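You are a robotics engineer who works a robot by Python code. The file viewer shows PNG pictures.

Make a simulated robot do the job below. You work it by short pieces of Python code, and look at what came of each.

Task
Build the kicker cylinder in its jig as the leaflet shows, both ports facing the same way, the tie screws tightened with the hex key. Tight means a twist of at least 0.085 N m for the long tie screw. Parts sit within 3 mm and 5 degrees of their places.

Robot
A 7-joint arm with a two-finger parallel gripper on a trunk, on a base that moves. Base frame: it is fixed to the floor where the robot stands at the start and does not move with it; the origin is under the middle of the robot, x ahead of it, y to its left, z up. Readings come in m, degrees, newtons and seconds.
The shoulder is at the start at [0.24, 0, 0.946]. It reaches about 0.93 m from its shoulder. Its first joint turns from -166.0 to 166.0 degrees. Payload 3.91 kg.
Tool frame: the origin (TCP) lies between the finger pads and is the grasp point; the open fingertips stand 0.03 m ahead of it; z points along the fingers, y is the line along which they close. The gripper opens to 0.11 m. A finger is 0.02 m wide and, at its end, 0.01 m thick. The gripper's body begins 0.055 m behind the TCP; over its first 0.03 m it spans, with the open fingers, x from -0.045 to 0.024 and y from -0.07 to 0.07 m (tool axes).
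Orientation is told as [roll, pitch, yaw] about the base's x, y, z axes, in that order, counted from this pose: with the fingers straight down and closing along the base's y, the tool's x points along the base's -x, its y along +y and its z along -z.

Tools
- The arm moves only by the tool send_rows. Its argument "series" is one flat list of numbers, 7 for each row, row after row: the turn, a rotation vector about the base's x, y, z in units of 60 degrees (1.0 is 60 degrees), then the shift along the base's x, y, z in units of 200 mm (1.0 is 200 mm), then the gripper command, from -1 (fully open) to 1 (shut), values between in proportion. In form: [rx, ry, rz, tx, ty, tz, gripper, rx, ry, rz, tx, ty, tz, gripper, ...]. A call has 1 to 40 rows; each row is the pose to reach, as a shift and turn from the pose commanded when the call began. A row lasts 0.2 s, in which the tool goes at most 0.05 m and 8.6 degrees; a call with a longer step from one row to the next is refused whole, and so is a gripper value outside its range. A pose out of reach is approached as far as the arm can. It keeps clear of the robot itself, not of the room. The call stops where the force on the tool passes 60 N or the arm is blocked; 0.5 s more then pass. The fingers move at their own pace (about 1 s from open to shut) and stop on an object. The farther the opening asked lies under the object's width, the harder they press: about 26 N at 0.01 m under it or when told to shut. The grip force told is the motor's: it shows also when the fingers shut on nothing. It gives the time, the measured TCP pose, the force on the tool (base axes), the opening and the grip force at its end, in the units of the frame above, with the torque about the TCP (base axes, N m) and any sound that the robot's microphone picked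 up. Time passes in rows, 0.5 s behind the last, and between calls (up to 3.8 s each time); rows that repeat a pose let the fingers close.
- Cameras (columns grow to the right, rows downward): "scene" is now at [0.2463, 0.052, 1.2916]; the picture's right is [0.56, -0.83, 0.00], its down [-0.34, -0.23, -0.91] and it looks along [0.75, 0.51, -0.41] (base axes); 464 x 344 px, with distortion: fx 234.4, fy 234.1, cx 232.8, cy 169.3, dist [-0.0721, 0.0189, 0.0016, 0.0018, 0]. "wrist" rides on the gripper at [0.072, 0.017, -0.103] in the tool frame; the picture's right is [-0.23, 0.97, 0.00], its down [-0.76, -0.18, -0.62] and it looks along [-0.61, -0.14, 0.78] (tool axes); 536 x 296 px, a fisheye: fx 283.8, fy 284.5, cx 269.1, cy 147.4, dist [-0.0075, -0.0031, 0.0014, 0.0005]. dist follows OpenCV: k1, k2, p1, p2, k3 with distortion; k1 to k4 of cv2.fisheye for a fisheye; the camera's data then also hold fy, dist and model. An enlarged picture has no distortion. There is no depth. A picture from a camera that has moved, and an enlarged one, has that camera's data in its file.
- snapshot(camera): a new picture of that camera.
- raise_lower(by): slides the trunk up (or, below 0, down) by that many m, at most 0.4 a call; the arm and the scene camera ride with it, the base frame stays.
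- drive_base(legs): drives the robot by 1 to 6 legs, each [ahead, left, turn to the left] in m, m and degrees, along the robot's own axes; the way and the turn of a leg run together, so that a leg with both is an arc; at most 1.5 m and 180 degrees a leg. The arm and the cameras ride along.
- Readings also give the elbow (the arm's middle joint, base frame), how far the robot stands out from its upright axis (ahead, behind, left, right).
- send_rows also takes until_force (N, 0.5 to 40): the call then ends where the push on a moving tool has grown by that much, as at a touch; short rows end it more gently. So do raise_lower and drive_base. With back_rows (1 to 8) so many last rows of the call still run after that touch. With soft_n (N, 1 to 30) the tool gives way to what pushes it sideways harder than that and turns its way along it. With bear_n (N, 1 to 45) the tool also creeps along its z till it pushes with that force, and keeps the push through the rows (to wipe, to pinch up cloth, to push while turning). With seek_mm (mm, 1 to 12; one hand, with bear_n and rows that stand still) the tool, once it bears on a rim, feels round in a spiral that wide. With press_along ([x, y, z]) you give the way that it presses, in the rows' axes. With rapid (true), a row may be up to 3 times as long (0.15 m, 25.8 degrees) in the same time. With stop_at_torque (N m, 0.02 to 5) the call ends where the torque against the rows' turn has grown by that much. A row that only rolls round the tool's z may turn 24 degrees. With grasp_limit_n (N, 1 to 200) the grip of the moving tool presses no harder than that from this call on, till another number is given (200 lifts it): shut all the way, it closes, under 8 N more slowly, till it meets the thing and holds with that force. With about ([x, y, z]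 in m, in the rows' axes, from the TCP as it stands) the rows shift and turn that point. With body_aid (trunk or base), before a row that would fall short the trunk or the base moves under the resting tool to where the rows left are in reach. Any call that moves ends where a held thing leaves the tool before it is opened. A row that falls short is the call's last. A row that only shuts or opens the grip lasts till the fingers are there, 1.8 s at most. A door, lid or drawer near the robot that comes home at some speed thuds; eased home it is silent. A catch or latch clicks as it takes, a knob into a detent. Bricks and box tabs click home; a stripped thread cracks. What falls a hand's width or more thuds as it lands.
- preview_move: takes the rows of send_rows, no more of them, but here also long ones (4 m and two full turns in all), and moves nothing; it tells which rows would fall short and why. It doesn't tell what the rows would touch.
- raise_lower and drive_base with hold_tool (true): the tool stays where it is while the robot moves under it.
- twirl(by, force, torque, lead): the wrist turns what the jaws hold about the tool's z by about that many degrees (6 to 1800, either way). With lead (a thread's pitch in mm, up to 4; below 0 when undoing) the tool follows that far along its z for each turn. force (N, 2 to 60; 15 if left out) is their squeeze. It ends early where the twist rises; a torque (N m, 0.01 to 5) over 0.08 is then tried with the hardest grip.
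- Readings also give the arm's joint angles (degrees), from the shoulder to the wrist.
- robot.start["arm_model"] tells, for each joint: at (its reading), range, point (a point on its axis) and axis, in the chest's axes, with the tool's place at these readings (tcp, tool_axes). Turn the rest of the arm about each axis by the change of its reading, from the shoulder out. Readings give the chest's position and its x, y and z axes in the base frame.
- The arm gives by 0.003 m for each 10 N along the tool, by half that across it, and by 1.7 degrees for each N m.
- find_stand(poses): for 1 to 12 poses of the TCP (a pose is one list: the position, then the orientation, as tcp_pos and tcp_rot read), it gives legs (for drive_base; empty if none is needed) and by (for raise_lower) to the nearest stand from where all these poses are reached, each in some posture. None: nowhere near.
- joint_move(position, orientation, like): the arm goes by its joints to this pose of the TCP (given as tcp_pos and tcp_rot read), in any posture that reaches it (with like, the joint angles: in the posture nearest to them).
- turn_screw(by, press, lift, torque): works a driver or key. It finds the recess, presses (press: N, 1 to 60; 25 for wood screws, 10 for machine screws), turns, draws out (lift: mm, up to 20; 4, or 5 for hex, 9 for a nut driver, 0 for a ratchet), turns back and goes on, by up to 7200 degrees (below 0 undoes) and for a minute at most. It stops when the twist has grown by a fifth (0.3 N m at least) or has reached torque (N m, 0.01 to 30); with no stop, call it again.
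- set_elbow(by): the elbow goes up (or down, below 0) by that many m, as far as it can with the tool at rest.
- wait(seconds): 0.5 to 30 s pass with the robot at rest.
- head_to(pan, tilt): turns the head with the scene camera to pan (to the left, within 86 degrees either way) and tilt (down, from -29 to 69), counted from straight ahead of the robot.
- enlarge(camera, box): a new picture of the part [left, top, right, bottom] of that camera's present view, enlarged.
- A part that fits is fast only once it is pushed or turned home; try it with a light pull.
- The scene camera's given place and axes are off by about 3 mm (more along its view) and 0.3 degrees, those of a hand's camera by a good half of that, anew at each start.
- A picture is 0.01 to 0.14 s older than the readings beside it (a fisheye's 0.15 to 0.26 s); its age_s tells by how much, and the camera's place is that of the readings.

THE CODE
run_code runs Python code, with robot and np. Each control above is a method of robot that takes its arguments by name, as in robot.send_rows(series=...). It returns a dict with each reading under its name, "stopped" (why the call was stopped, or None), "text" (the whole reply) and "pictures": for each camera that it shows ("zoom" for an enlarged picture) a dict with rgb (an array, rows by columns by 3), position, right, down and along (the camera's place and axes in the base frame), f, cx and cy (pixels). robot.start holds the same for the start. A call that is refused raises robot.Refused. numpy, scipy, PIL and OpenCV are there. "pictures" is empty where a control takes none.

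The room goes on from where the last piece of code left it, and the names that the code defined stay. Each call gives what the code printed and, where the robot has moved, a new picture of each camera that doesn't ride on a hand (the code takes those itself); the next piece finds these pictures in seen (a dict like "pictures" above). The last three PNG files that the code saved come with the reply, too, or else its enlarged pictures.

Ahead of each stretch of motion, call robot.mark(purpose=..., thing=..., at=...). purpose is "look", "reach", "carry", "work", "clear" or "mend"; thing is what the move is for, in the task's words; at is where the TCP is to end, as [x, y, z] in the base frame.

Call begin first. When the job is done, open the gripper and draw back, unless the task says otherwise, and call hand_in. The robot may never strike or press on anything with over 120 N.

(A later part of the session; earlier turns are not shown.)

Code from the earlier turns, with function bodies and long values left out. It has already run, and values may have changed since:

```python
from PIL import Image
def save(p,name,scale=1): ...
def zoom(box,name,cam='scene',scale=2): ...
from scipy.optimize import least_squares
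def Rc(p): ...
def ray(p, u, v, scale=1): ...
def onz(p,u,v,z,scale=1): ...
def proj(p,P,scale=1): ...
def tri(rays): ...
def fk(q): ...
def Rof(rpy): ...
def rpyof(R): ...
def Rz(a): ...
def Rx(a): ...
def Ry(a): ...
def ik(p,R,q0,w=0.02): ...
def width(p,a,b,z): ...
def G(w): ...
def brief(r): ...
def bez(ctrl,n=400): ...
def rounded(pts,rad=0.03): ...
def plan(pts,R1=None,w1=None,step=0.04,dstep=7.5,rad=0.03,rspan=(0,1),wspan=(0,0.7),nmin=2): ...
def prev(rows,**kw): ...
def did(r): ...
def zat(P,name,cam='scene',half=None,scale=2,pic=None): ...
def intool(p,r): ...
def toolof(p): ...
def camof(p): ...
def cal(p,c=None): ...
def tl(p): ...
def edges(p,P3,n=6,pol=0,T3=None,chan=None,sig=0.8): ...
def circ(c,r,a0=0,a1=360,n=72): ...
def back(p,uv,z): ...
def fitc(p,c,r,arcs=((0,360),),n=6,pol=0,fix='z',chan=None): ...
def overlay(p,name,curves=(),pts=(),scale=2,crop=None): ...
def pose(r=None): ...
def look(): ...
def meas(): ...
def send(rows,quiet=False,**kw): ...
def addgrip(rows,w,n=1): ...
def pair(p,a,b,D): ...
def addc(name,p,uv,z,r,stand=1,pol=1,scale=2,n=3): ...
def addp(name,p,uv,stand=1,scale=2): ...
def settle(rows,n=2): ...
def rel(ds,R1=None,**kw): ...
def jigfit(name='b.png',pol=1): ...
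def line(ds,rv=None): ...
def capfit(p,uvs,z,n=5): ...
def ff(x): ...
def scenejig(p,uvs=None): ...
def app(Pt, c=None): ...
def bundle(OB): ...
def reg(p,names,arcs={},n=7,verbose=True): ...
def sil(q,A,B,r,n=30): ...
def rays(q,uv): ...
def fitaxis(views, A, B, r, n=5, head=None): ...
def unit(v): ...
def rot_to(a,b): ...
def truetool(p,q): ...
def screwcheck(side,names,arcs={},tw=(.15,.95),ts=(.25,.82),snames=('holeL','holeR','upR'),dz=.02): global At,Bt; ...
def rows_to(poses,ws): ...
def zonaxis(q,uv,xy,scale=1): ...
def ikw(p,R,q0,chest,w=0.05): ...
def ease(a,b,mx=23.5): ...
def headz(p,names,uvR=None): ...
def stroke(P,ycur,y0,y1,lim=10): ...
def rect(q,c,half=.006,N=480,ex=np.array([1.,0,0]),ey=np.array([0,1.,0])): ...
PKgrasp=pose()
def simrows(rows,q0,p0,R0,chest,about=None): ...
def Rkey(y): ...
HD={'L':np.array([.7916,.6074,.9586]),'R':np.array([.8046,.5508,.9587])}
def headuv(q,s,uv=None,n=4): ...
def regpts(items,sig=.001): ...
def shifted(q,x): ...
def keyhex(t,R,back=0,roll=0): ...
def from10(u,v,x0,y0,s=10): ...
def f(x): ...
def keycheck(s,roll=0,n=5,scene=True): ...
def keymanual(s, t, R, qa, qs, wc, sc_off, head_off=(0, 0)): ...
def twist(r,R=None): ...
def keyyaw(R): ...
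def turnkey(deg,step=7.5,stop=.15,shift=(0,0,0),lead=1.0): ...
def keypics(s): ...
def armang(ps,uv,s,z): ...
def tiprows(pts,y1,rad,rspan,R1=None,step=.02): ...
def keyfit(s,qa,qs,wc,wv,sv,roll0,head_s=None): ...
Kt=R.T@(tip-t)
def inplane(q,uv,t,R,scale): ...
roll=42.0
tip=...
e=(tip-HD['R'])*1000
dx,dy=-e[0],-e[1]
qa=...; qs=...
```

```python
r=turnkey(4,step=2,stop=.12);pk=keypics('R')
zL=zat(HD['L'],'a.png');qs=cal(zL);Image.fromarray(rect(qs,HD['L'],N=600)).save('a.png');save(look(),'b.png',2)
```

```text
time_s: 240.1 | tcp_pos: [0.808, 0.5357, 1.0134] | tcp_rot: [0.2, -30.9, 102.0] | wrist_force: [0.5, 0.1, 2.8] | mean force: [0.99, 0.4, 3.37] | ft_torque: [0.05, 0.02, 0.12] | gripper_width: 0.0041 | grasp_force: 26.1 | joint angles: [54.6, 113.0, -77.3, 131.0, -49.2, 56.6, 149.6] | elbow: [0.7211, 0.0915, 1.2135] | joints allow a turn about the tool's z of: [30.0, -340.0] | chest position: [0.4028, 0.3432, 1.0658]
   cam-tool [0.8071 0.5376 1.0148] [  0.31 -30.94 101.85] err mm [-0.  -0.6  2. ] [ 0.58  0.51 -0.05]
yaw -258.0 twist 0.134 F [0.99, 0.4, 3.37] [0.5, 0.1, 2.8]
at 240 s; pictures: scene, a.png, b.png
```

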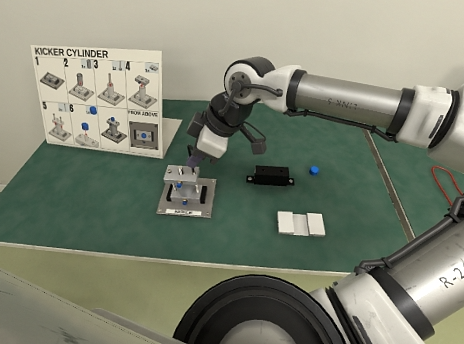

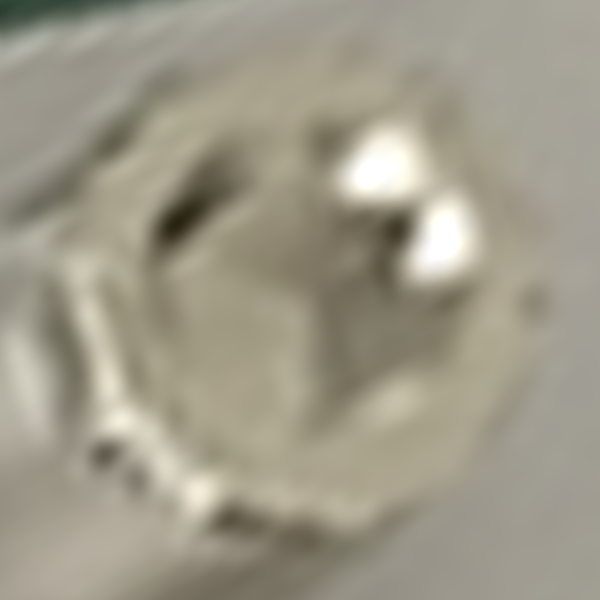

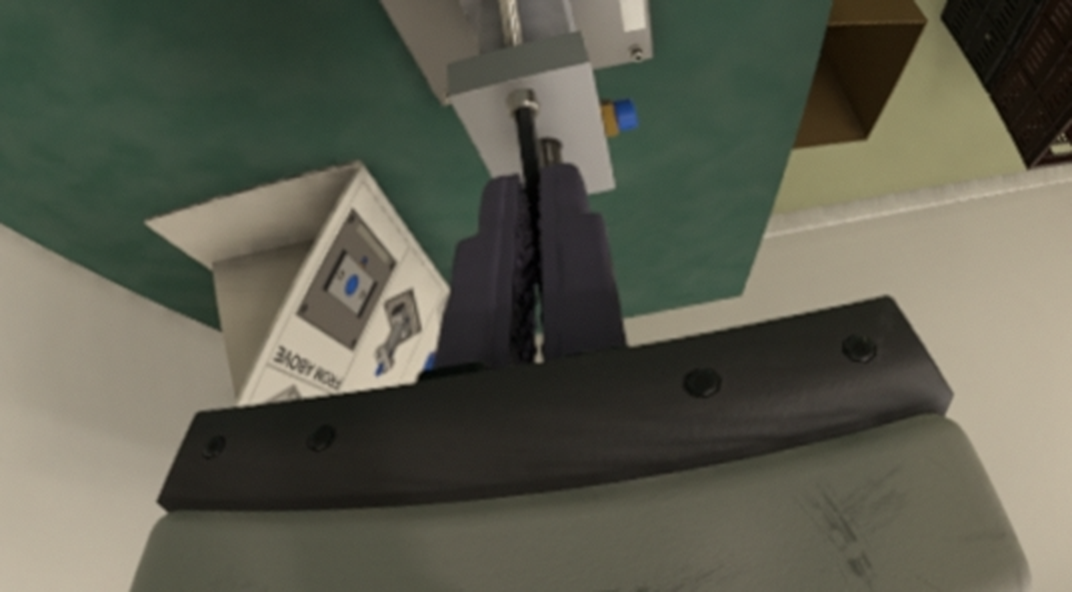

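```python
r=turnkey(4,step=2,stop=.12);pk=keypics('R')
```

```text
time_s: 241.0 | tcp_pos: [0.8068, 0.5366, 1.016] | tcp_rot: [0.7, -30.7, 97.8] | wrist_force: [-1.1, 0.8, 3.8] | mean force: [-0.81, 0.08, 3.43] | ft_torque: [0.08, 0.03, 0.12] | gripper_width: 0.0042 | grasp_force: 26.1 | joint angles: [55.4, 114.9, -77.3, 132.0, -49.5, 54.4, 153.6] | elbow: [0.7103, 0.093, 1.2242] | joints allow a turn about the tool's z of: [20.0, -350.0] | chest position: [0.4027, 0.3431, 1.0657]
   cam-tool [0.8078 0.5373 1.0154] [  0.59 -30.58  97.75] err mm [ 1.6 -0.9  2.6] [ 0.23  0.67 -0.01]
yaw -262.0 twist 0.11 F [-0.81, 0.08, 3.43] [-1.1, 0.8, 3.8]
at 241 s; pictures: scene, a.png, b.png
```

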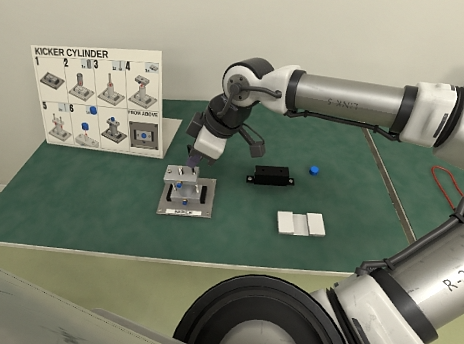

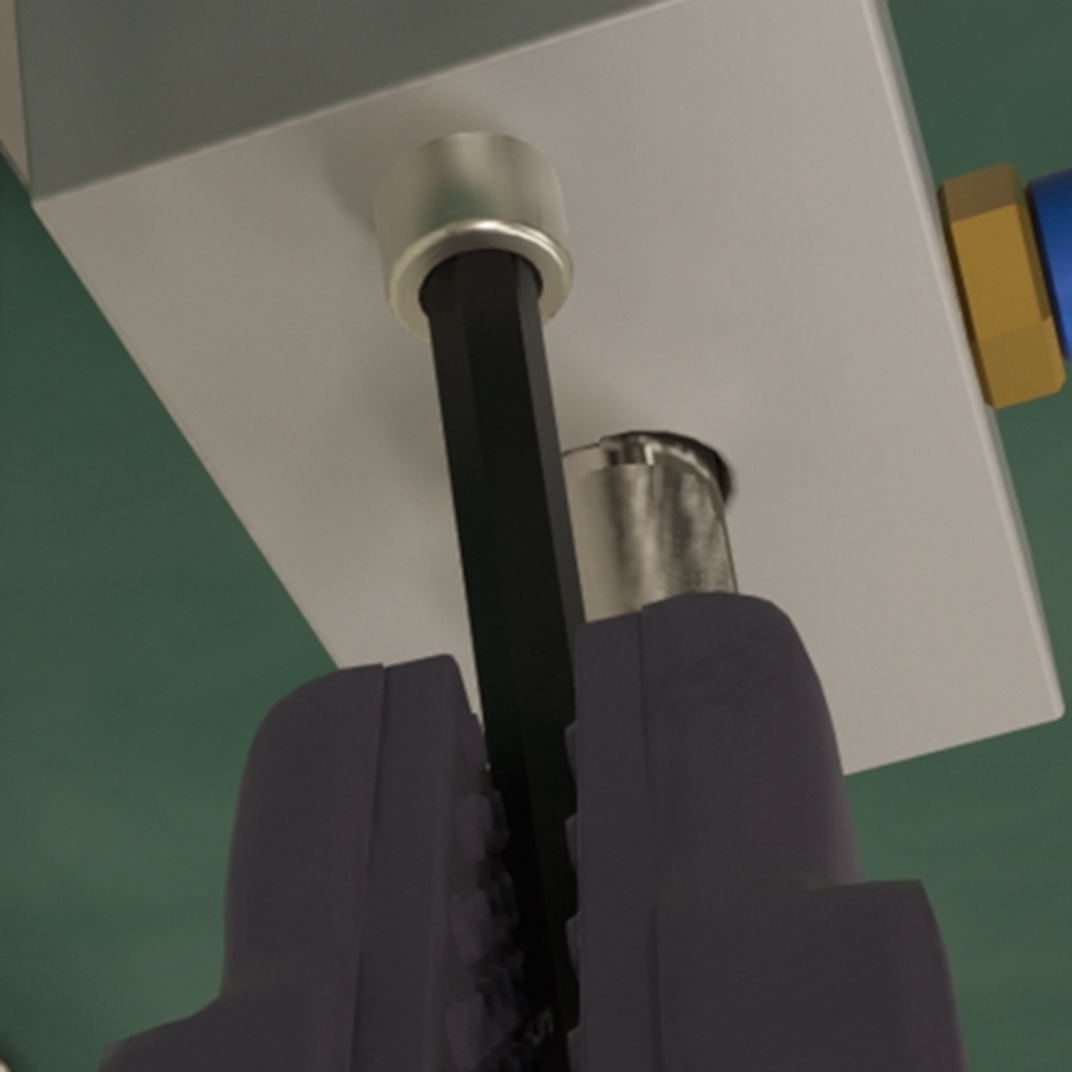

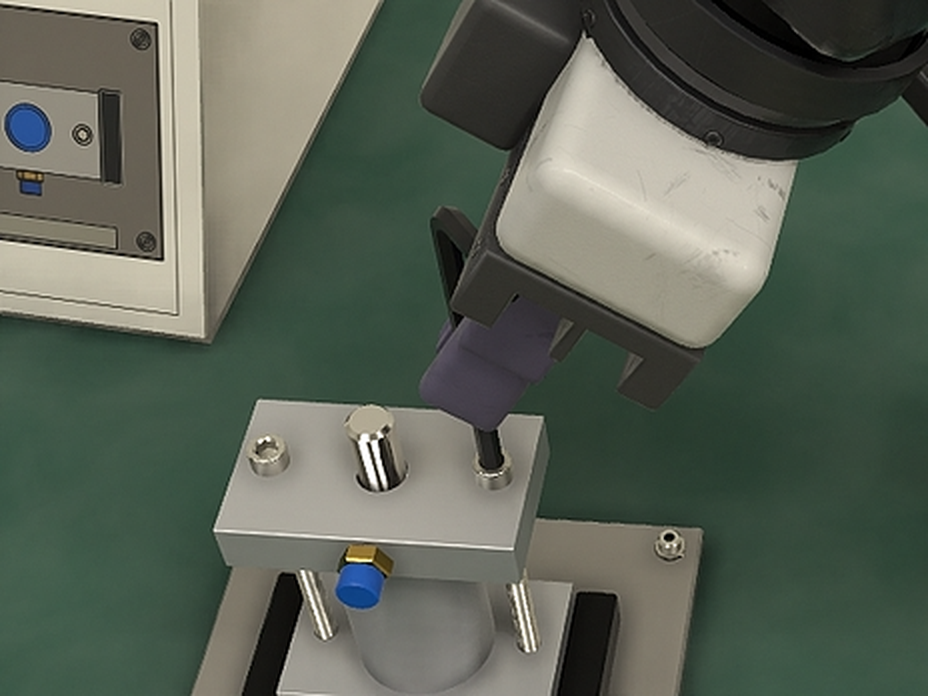

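```python
r=turnkey(5,step=2.5,stop=.12,shift=(0,0,.3));pk=keypics('R')
```

```text
time_s: 241.9 | tcp_pos: [0.8063, 0.5369, 1.0145] | tcp_rot: [0.6, -30.7, 92.8] | wrist_force: [-2.3, -1.9, 0.2] | mean force: [-0.91, -0.65, 0.29] | ft_torque: [-0.02, 0.04, 0.15] | gripper_width: 0.0042 | grasp_force: 26.5 | joint angles: [56.7, 116.0, -76.5, 133.8, -51.6, 52.1, 160.0] | elbow: [0.7047, 0.0875, 1.2303] | joints allow a turn about the tool's z of: [20.0, -350.0] | chest position: [0.4027, 0.3432, 1.0652]
   cam-tool [0.8065 0.538  1.0144] [  0.51 -30.68  92.83] err mm [ 1.4 -0.   1.3] [0.39 0.58 0.03]
yaw -266.9 twist 0.137 F [-0.91, -0.65, 0.29] [-2.3, -1.9, 0.2]
at 242 s; pictures: scene, a.png, b.png
```

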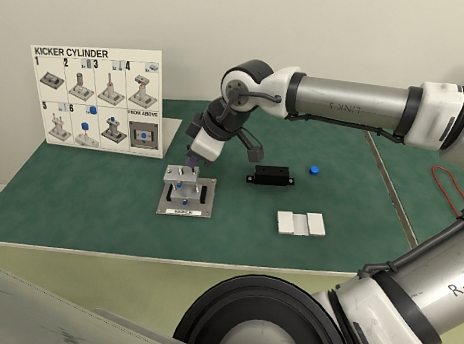

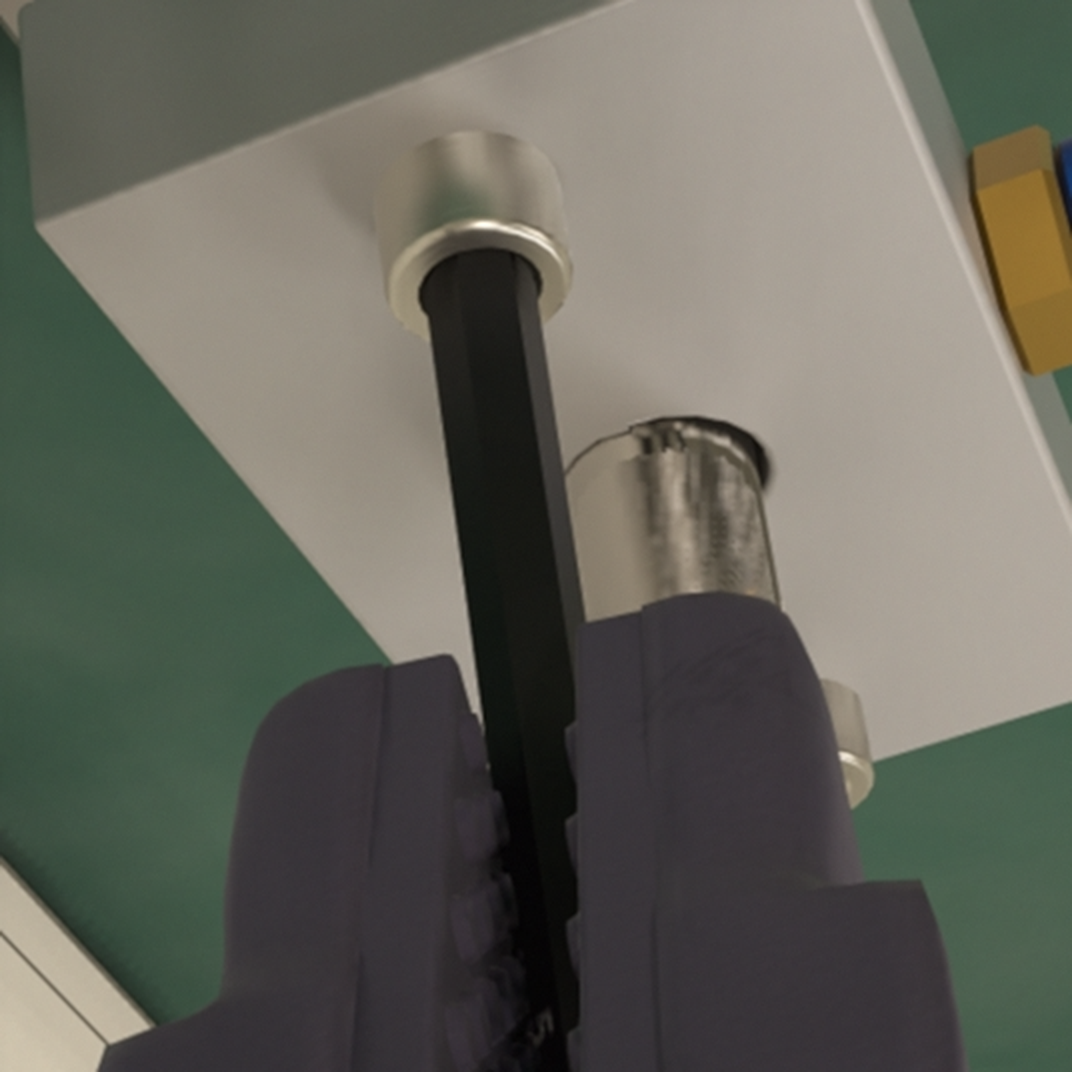

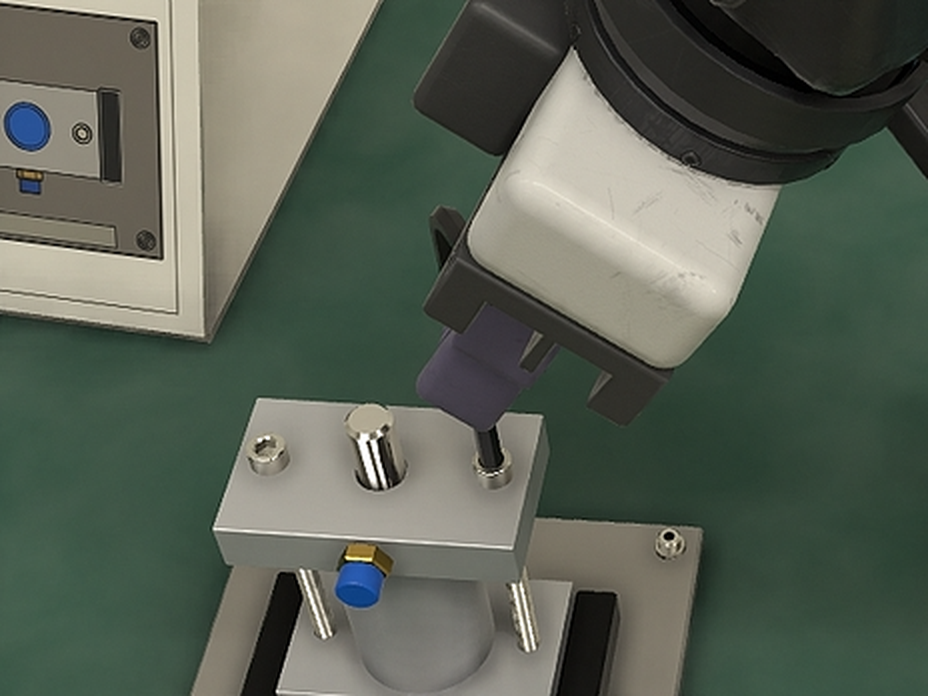

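```python
ab=[float(x) for x in pose()[1]@Kt];c0=pose()
robot.mark(purpose='clear',thing='hex key from the right tie screw',at=list(c0[0]+[0,0,.008]))
r=send(line([[0,0,0],[0,0,.3],[0,0,1.5],[0,0,4],[0,0,8]],[[0,0,2.5]]+[[0,0,4.5]]*4),about=ab,until_force=7);print(twist(r))
pk=keypics('R')
```

```text
time_s: 243.3 | tcp_pos: [0.8066, 0.5378, 1.0218] | tcp_rot: [0.2, -30.8, 96.9] | wrist_force: [0.2, 0.2, -0.3] | ft_torque: [0.01, 0.03, 0.0] | gripper_width: 0.0042 | grasp_force: 26.0 | joint angles: [55.6, 113.9, -75.3, 132.0, -50.5, 55.8, 156.1] | elbow: [0.7106, 0.0926, 1.2195] | joints allow a turn about the tool's z of: [20.0, -350.0] | chest position: [0.4028, 0.3424, 1.0643]
   cam-tool [0.8066 0.5387 1.0227] [  0.2  -30.65  96.88] err mm [0.5 0.6 1.6] [ 0.34  0.33 -0.58]
0.002862125572598178
at 243 s; pictures: scene, a.png, b.png
```

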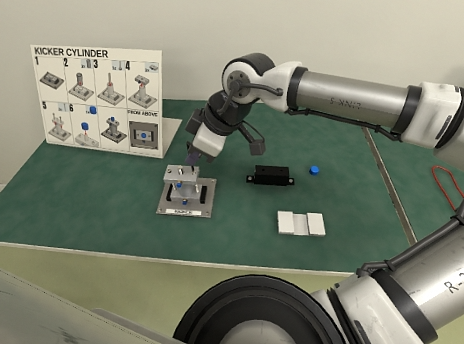

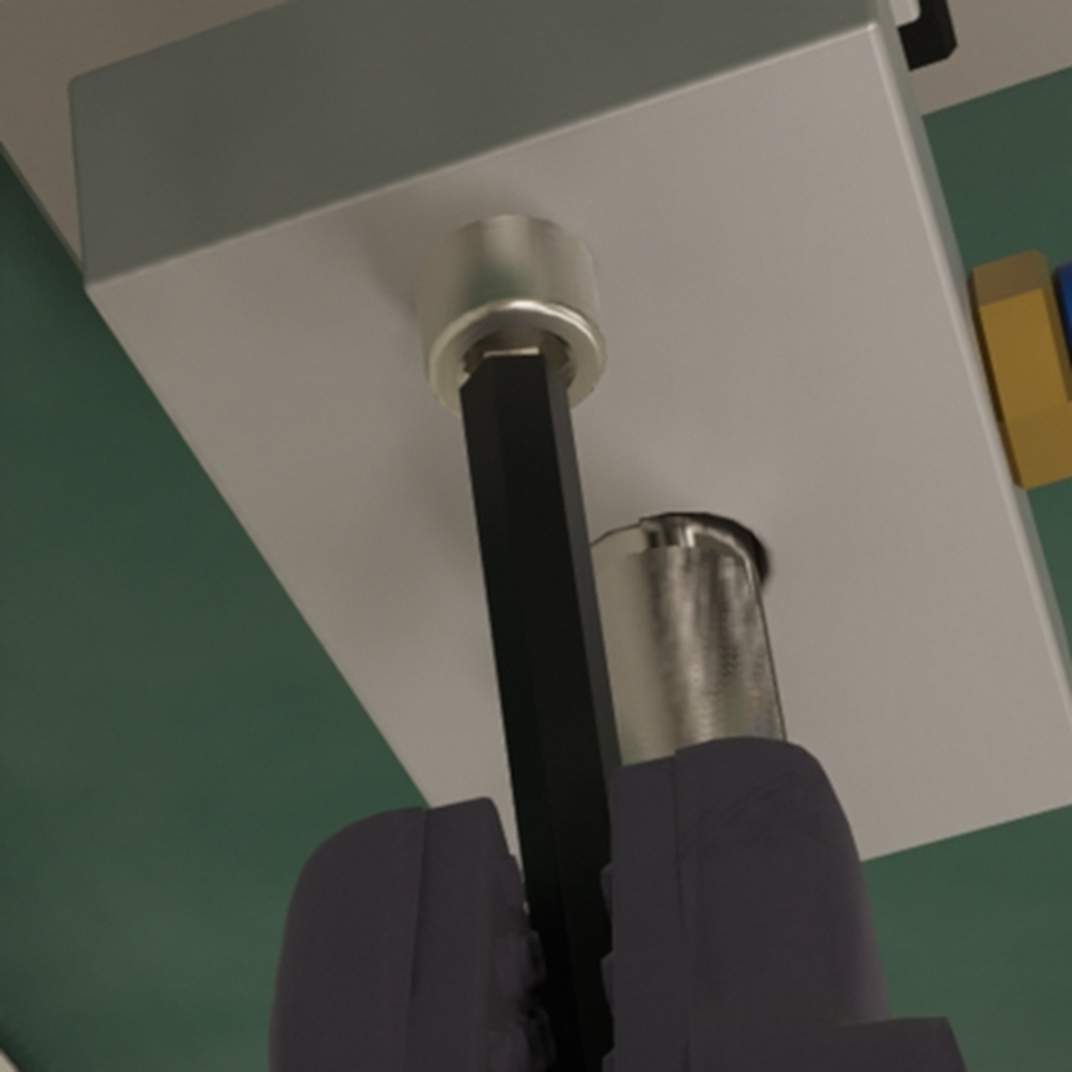

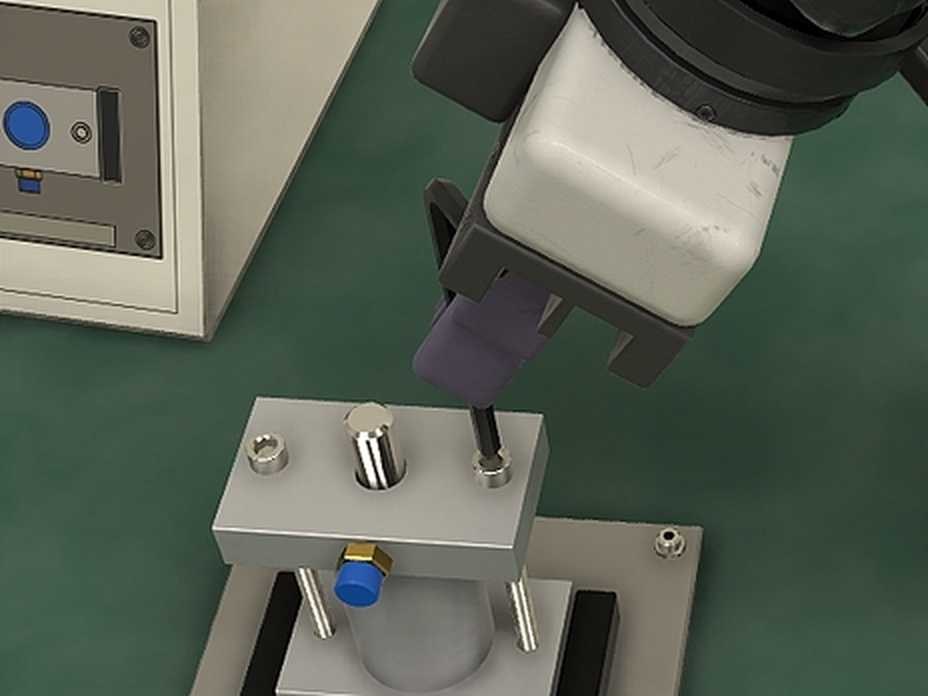

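```python
robot.mark(purpose='carry',thing='hex key',at=list(PKgrasp[0]))
rows,ab=tiprows([HD['R']+[.012,0,.021]],-170,[],(0.05,1))
r=send(settle(rows),about=ab)
ims=[];QH={}
for s in'LR':
    p=zat(HD[s],'c.png','wrist',44);q=cal(p);h=fitc(q,HD[s],.00328,pol=1,fix='rz',n=10);print(h[:3]);ims.append(rect(q,h[0],N=600));QH[s]=(q,h[0])
Image.fromarray(np.hstack(ims)).save('a.png');zk=zat(HD['R']+[.01,0,.06],'b.png',half=48)
```

```text
time_s: 246.8 | tcp_pos: [0.8302, 0.5503, 1.0395] | tcp_rot: [0.3, -30.9, -170.4] | wrist_force: [0.3, -0.1, -0.3] | mean force: [-0.25, 0.24, -0.13] | ft_torque: [0.02, -0.02, 0.03] | gripper_width: 0.0043 | grasp_force: 25.9 | joint angles: [24.4, 106.0, -80.6, 101.4, -42.7, 105.9, 74.5] | elbow: [0.8298, 0.2244, 1.1704] | joints allow a turn about the tool's z of: [110.0, -250.0] | chest position: [0.4028, 0.3424, 1.0645]
   cam-tool [0.8299 0.5523 1.0405] [   0.29  -30.77 -170.46] err mm [ 0.5 -0.5  1.5] [-0.45  0.43 -0.31]
(array([0.79  , 0.6084, 0.9582]), 0.00328, 0.020663921849701367)
(array([0.8033, 0.5513, 0.9585]), 0.00328, 0.01621704042118334)
at 247 s; pictures: scene, c.png, a.png, b.png
```

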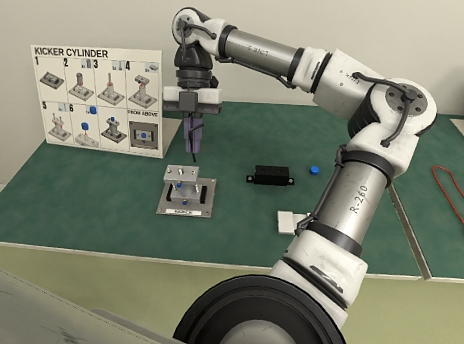

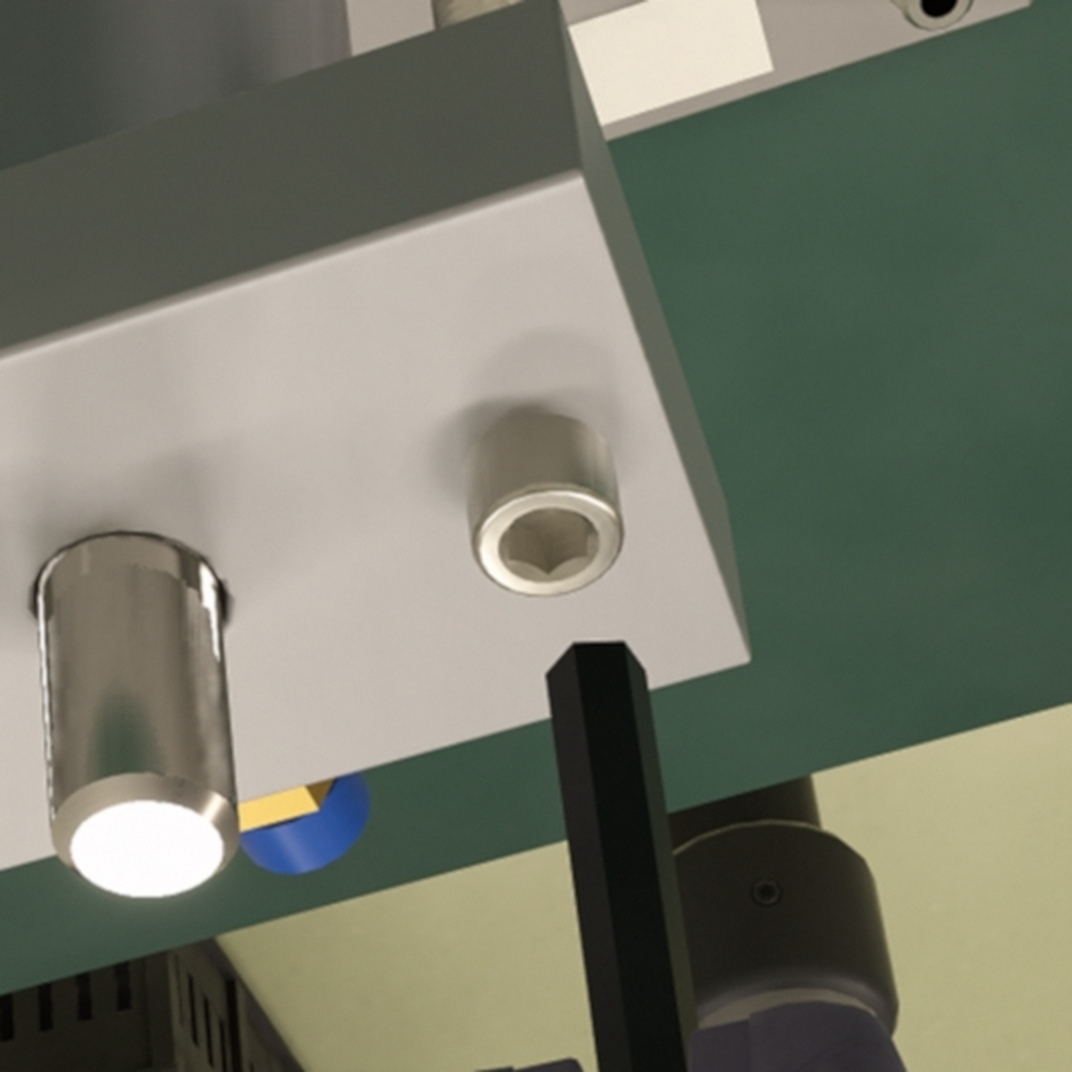

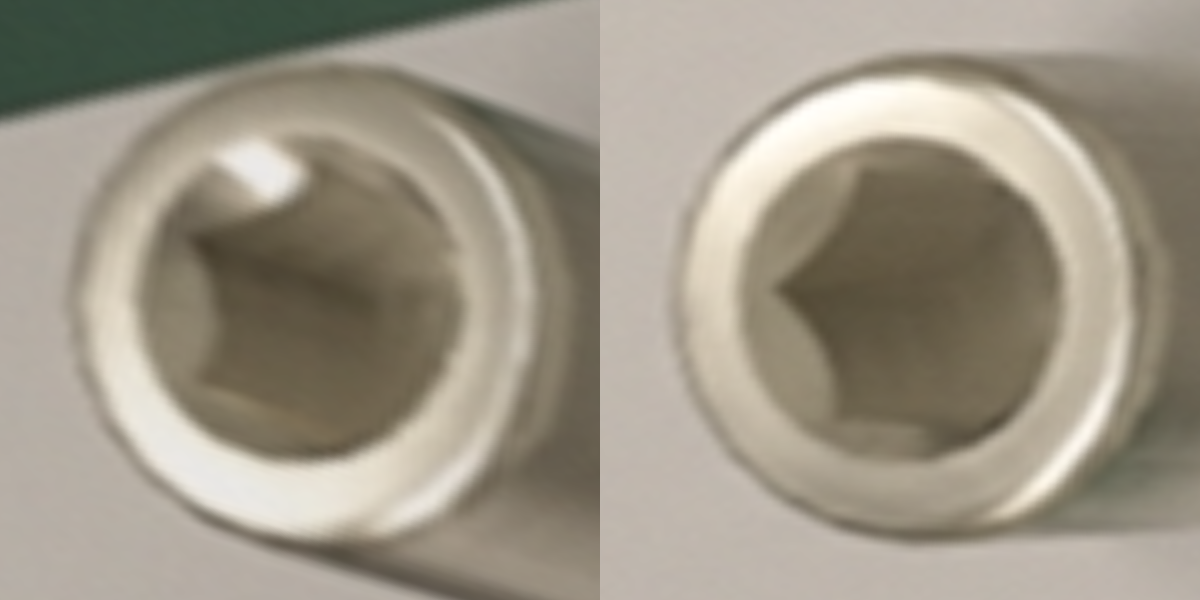

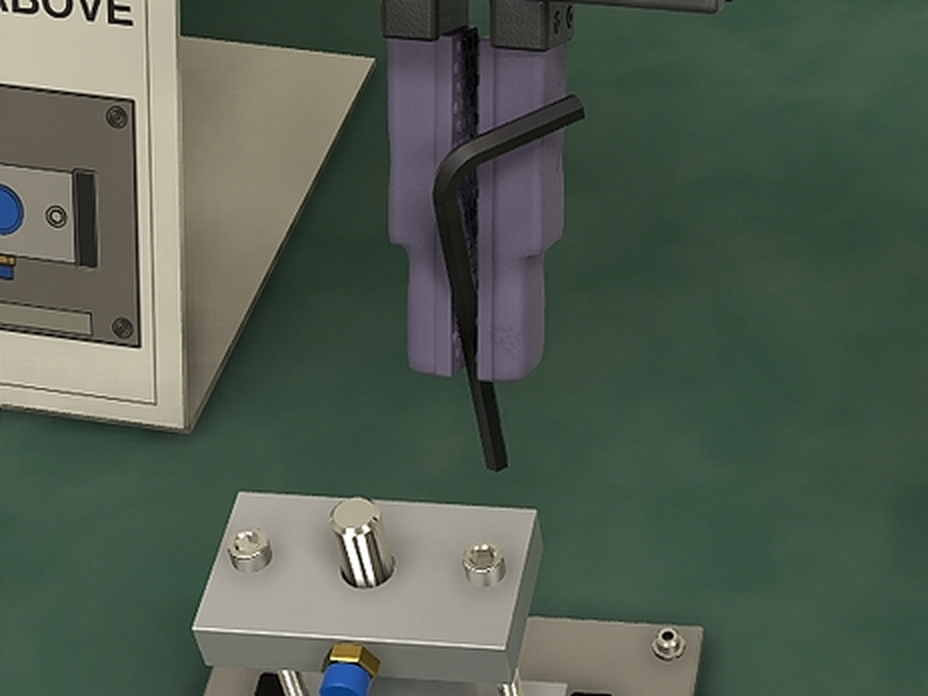

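```python
HD['R'][2]=.9582
x=regpts([(QH[s][0],HD[s],proj(QH[s][0],QH[s][1])[0],.3) for s in'LR']);q=shifted(QH['R'][0],x);t,R=meas();t=t+x;qs=shifted(cal(zk),np.array([-.0001,-.0001,-.0001]))
wv=np.array([(546,677),(575,642),(625,641),(645,672)]);hx=keyhex(t,R,0,47)[:6];P=proj(q,hx,2);off=wv[1:3].mean(0)-P[np.argsort(P[:,1])[:2]].mean(0);wi=[int(np.argmin(np.linalg.norm(P+off-v,axis=1))) for v in wv];print(wi,off)
def f(z):
    hx=keyhex(t,R,0,47+z[3]*1000)+z[:3];return np.r_[((proj(q,hx[wi],2)-wv)/.8).ravel(),(proj(qs,t+R@Kt+z[:3],2)[0]-[496.5,463])/[.7,1.2]]
z=least_squares(f,np.zeros(4),x_scale=1e-3);roll=47+z.x[3]*1000;tip=t+R@Kt+z.x[:3];print(z.fun.round(1),roll,R.T@(tip-t)*1000,Kt*1000,(t-pose()[0])*1000)
Kt=R.T@(tip-t);yL=33.8-90-roll-60;print(yL)
robot.mark(purpose='mend',thing='left tie screw, with the hex key',at=list(HD['L']-[0,0,.0035]-Rkey(yL)@Kt))
err=tip-(pose()[0]+pose()[1]@Kt);print(err*1000)
rows,ab=tiprows([HD['L']+[.004,0,.024]-.6*err,HD['L']+[0,0,.0025]-.6*err],yL,[.014],(0,.8))
r=send(settle(rows),about=ab)
t,R,qa,qs=keycheck('L',roll=roll,n=7)
```

```text
shift [ 0.42 -0.58 -1.05] res [ 0.3  0.8 -0.3 -0.8  0.4 -0.6 -1. ]
[2, 1, 0, 5] [ 0.7723 -8.7394]
[ 0.2 -2.7 -1.4  1.5 -0.6  1.2  1.3  0.3  2.   0.7] 43.12962695224634 [19.1088 -0.217  58.6091] [18.874  -0.0874 57.9503] [ 0.9648 -1.1085  0.4084]
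-159.32962695224634
[ 0.4974 -1.508   0.5244]
time_s: 248.7 | tcp_pos: [0.8051, 0.6125, 1.0211] | tcp_rot: [0.3, -31.0, -160.0] | wrist_force: [0.4, -0.2, 0.0] | mean force: [0.54, -0.37, 0.01] | ft_torque: [0.01, 0.01, -0.03] | gripper_width: 0.0043 | grasp_force: 25.5 | joint angles: [13.0, 105.1, -83.3, 98.8, -44.9, 105.7, 71.6] | elbow: [0.8491, 0.289, 1.1646] | joints allow a turn about the tool's z of: [110.0, -250.0] | chest position: [0.4029, 0.3424, 1.0645]
   cam-tool [0.8051 0.6132 1.0213] [   0.33  -30.85 -160.07] err mm [1.5 0.7 0.6] [-0.57  0.41 -0.57]
  fit 0.1356889875866365 0.10197138183520209
  shift [-1.46 -0.51 -0.31] res [ 0.  -0.7 -0.1  1.3 -1.5 -0.5 -0.3]
tip-head [-0.77  0.57  2.65] true-cmd [0.   0.15 0.33]
at 249 s; pictures: scene, a.png, b.png
```

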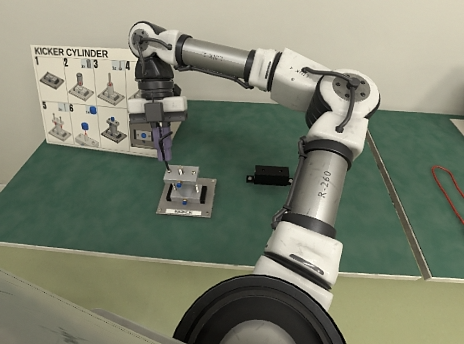

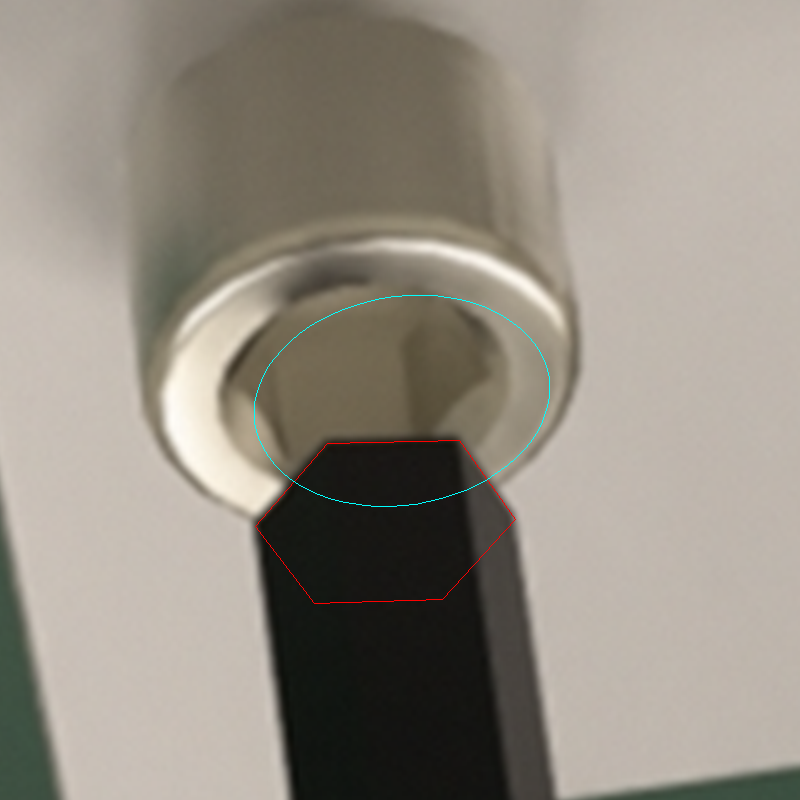

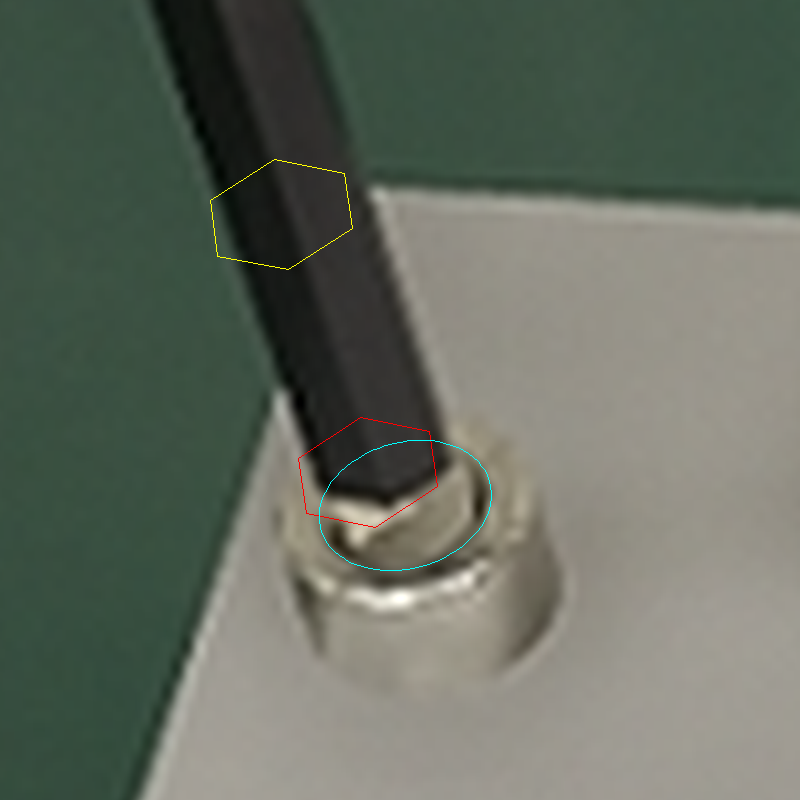

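```python
import scipy.optimize as so
_ls=so.least_squares
def least_squares(f,x0,**kw):
    if 'loss' in kw or 'bounds' in kw: return _ls(f,x0,**kw)
    x0=np.array(x0,float);s=_ls(lambda y:f(x0+(y-5)/1000),np.full(len(x0),5.),diff_step=1e-4);s.x=x0+(s.x-5)/1000;return s
t,R,tip,roll_,q1,qs1=keyfit('L',qa,qs,(365.5,390),[(255,521),(325,439),(458,437),(516,517)],[(321,488),(388,500),(450,462)],43,(407,506))
```

```text
shift [-0.01  0.05  0.03] res [-0.  -0.  -0.   0.1  0.1]
  shift [-0.54 -1.09  0.87] res [ 0.   0.  -0.5 -1.1  0.9]
[-0.9  0.1  0.9  0.2  0.2  0.3 -1.6  0.   1.  -0.1  1.6  0.6  1.8 -0.2] 
roll 42.33620183721848 tip-head [-0.02  0.    3.58] Kt [19.1  -0.28 58.9 ] true-cmd [ 0.92 -0.43  1.51] key vertices 32.433083434613366
at 249 s; pictures: none, as the robot has not moved
```

```python
c0=pose();r=send(settle(line([[.05,0,z] for z in np.linspace(-1,-7.6,7)],[[0,0,.7]]*7)),until_force=6,about=[float(x) for x in pose()[1]@Kt])
t,R,qa,qs=keycheck('L',roll=roll,n=7)
```

```text
time_s: 250.7 | tcp_pos: [0.8056, 0.6107, 1.0146] | tcp_rot: [0.3, -31.3, -158.9] | wrist_force: [-2.6, -0.5, 1.0] | mean force: [-2.59, 0.04, 1.51] | ft_torque: [0.02, 0.18, -0.03] | gripper_width: 0.0043 | grasp_force: 26.3 | joint angles: [12.7, 104.5, -83.8, 98.8, -45.5, 105.8, 70.6] | elbow: [0.8516, 0.2955, 1.1598] | joints allow a turn about the tool's z of: [110.0, -250.0] | chest position: [0.4027, 0.3424, 1.0645]
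   cam-tool [0.805  0.6126 1.0154] [   0.27  -31.17 -158.97] err mm [ 1.3 -0.2  2.4] [-0.65  0.72 -0.2 ]
  fit 0.04736317298145807 0.16108608867510066
  shift [-2.35 -0.2  -1.27] res [ 0.7  3.6 -1.5 -7.  -2.3 -0.2 -1.3]
tip-head [-2.03 -0.11 -4.06] true-cmd [-1.   -0.37  1.14]
at 251 s; pictures: scene, a.png, b.png
```

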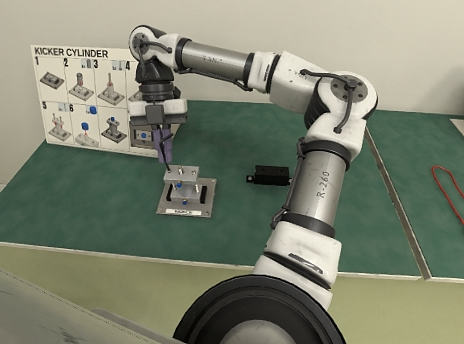

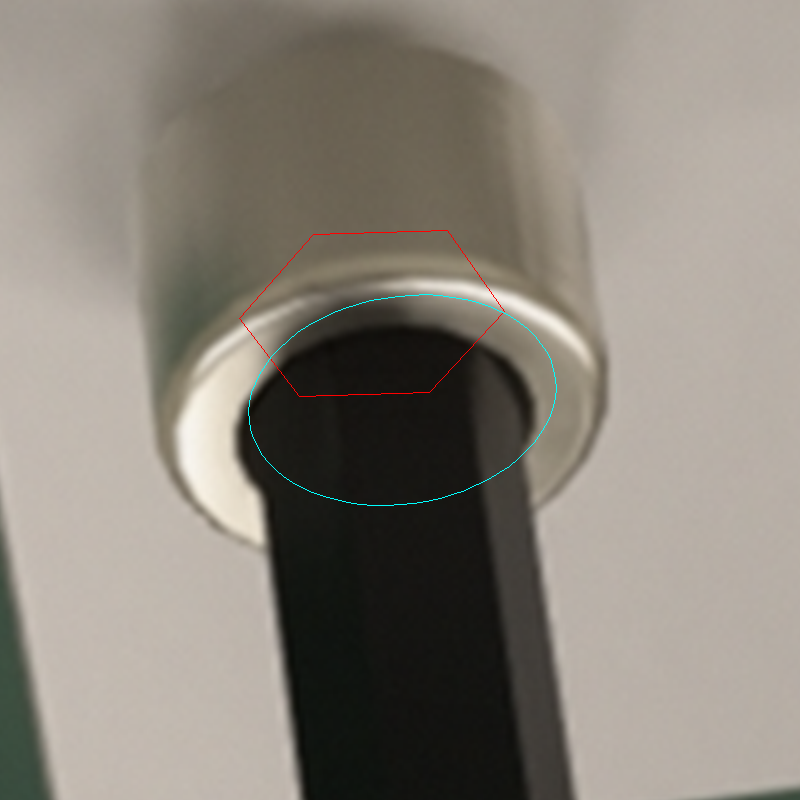

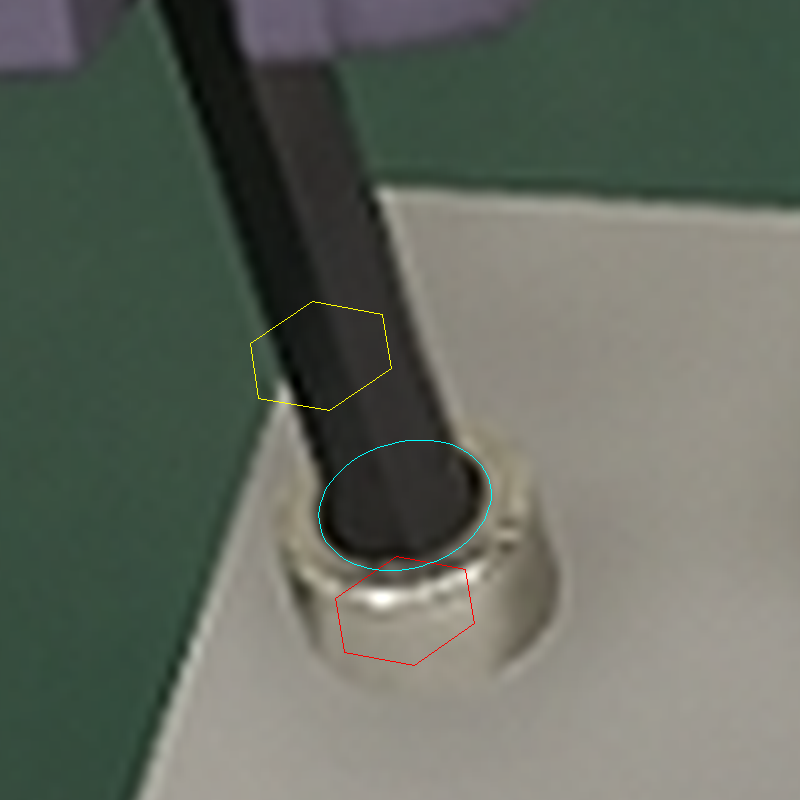

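```python
r=turnkey(15,step=2.5,stop=.21,shift=(-.35,0,0));pk=keypics('L')
```

```text
time_s: 252.6 | tcp_pos: [0.8059, 0.6085, 1.015] | tcp_rot: [0.4, -31.3, -173.4] | wrist_force: [-1.1, 0.9, -0.5] | ft_torque: [-0.05, 0.0, 0.12] | gripper_width: 0.0042 | grasp_force: 25.9 | joint angles: [17.2, 105.3, -83.9, 101.2, -43.0, 99.1, 81.1] | elbow: [0.8447, 0.2691, 1.1621] | joints allow a turn about the tool's z of: [100.0, -260.0] | chest position: [0.4028, 0.3424, 1.0645] | stopped in row 7: the torque grew by the amount asked; the commanded pose is now the measured one
   cam-tool [0.8048 0.6086 1.0145] [   0.5   -31.22 -173.28] err mm [0. 0. 0.] [0. 0. 0.]
yaw -173.0 twist 0.135 F None [-1.1, 0.9, -0.5]
at 253 s; pictures: scene, a.png, b.png
```

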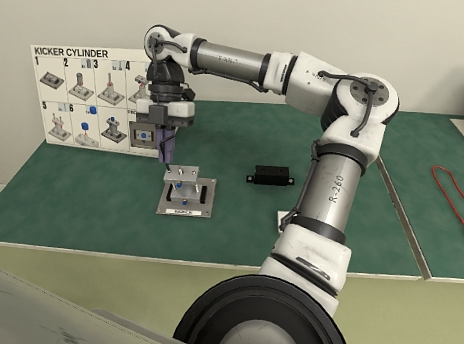

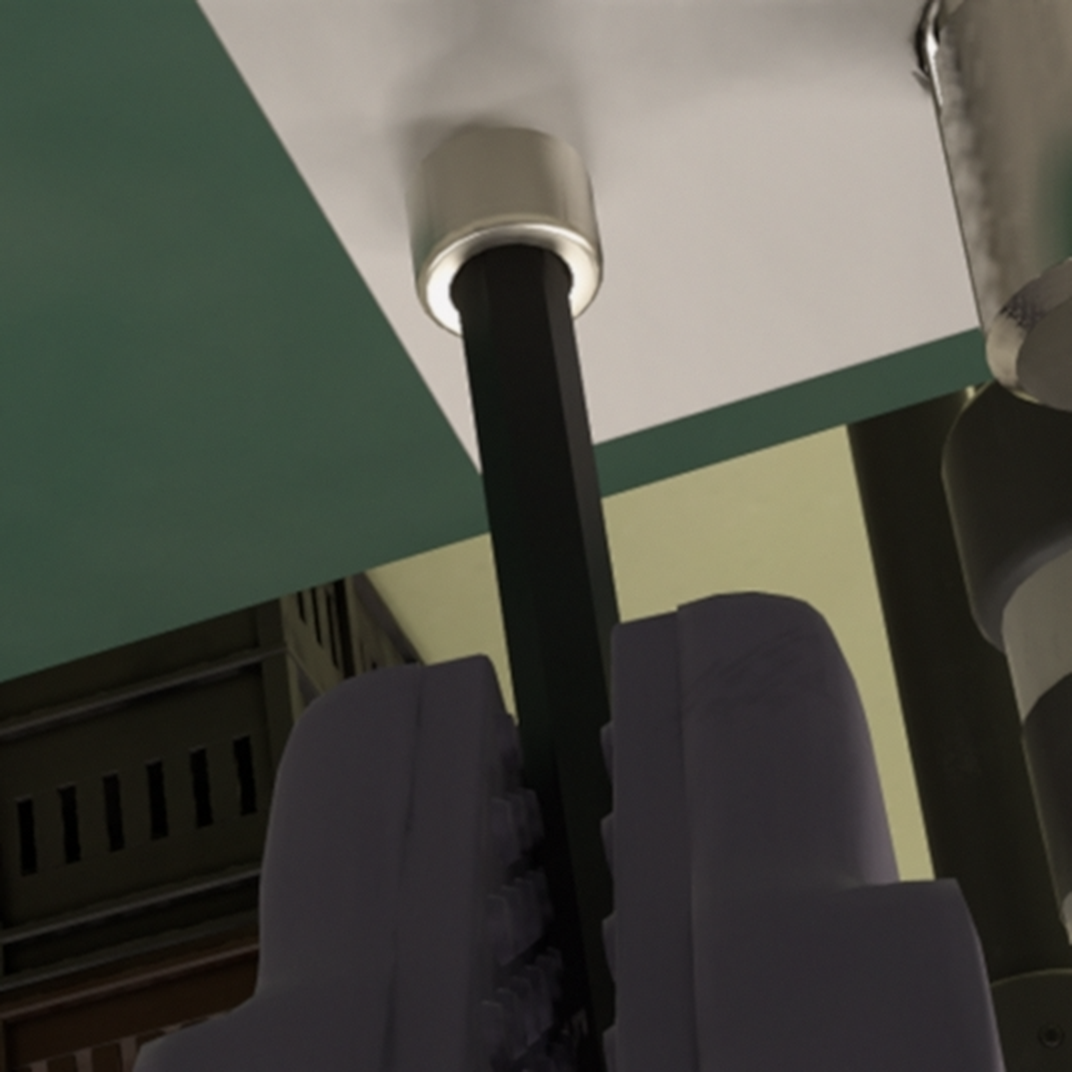

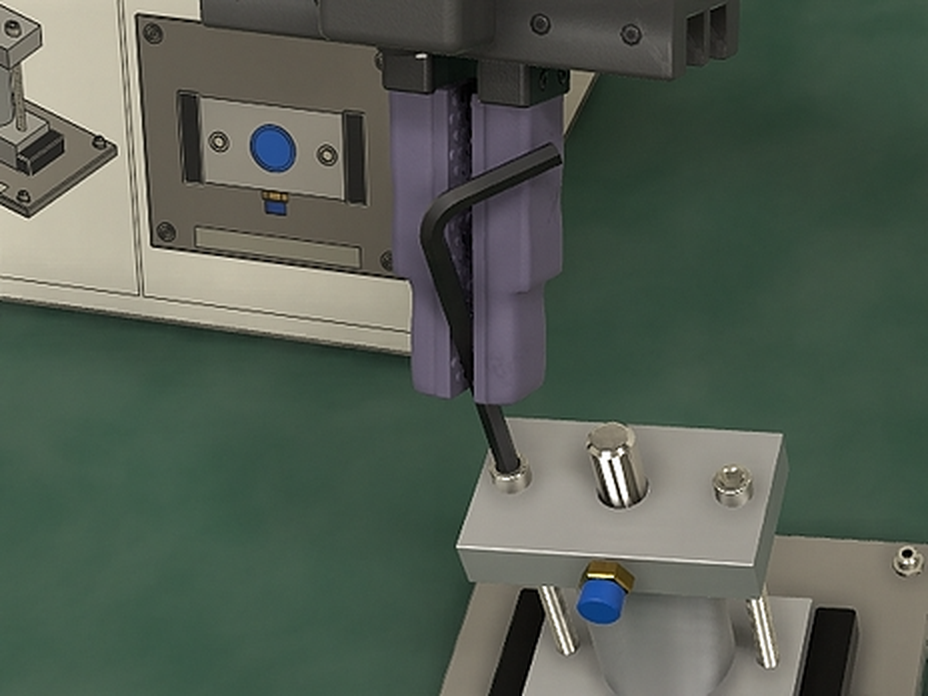

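```python
ab=[float(x) for x in pose()[1]@Kt];c0=pose()
robot.mark(purpose='clear',thing='hex key from the left tie screw',at=list(c0[0]+[0,0,.009]))
r=send(line([[0,0,0],[0,0,.3],[0,0,1.5],[0,0,4],[0,0,9]],[[0,0,2.5]]+[[0,0,4.2]]*4),about=ab,until_force=7);print(twist(r))
pk=keypics('L');zj=zat(HD['L']*.5+HD['R']*.5-[0,0,.03],'c.png')
```

```text
time_s: 254.1 | tcp_pos: [0.8047, 0.6086, 1.0243] | tcp_rot: [0.5, -30.9, -169.3] | wrist_force: [-0.4, -0.4, 0.0] | ft_torque: [0.0, -0.01, -0.01] | gripper_width: 0.0042 | grasp_force: 25.6 | joint angles: [15.9, 105.8, -83.2, 100.2, -43.0, 101.6, 78.4] | elbow: [0.8422, 0.276, 1.1683] | joints allow a turn about the tool's z of: [100.0, -260.0] | chest position: [0.403, 0.3425, 1.0645]
   cam-tool [0.805  0.6092 1.0245] [   0.51  -30.97 -169.31] err mm [ 1.2 -1.3  2.5] [-0.67  0.59 -0.23]
-0.01426232024769258
at 254 s; pictures: scene, a.png, b.png, c.png
```

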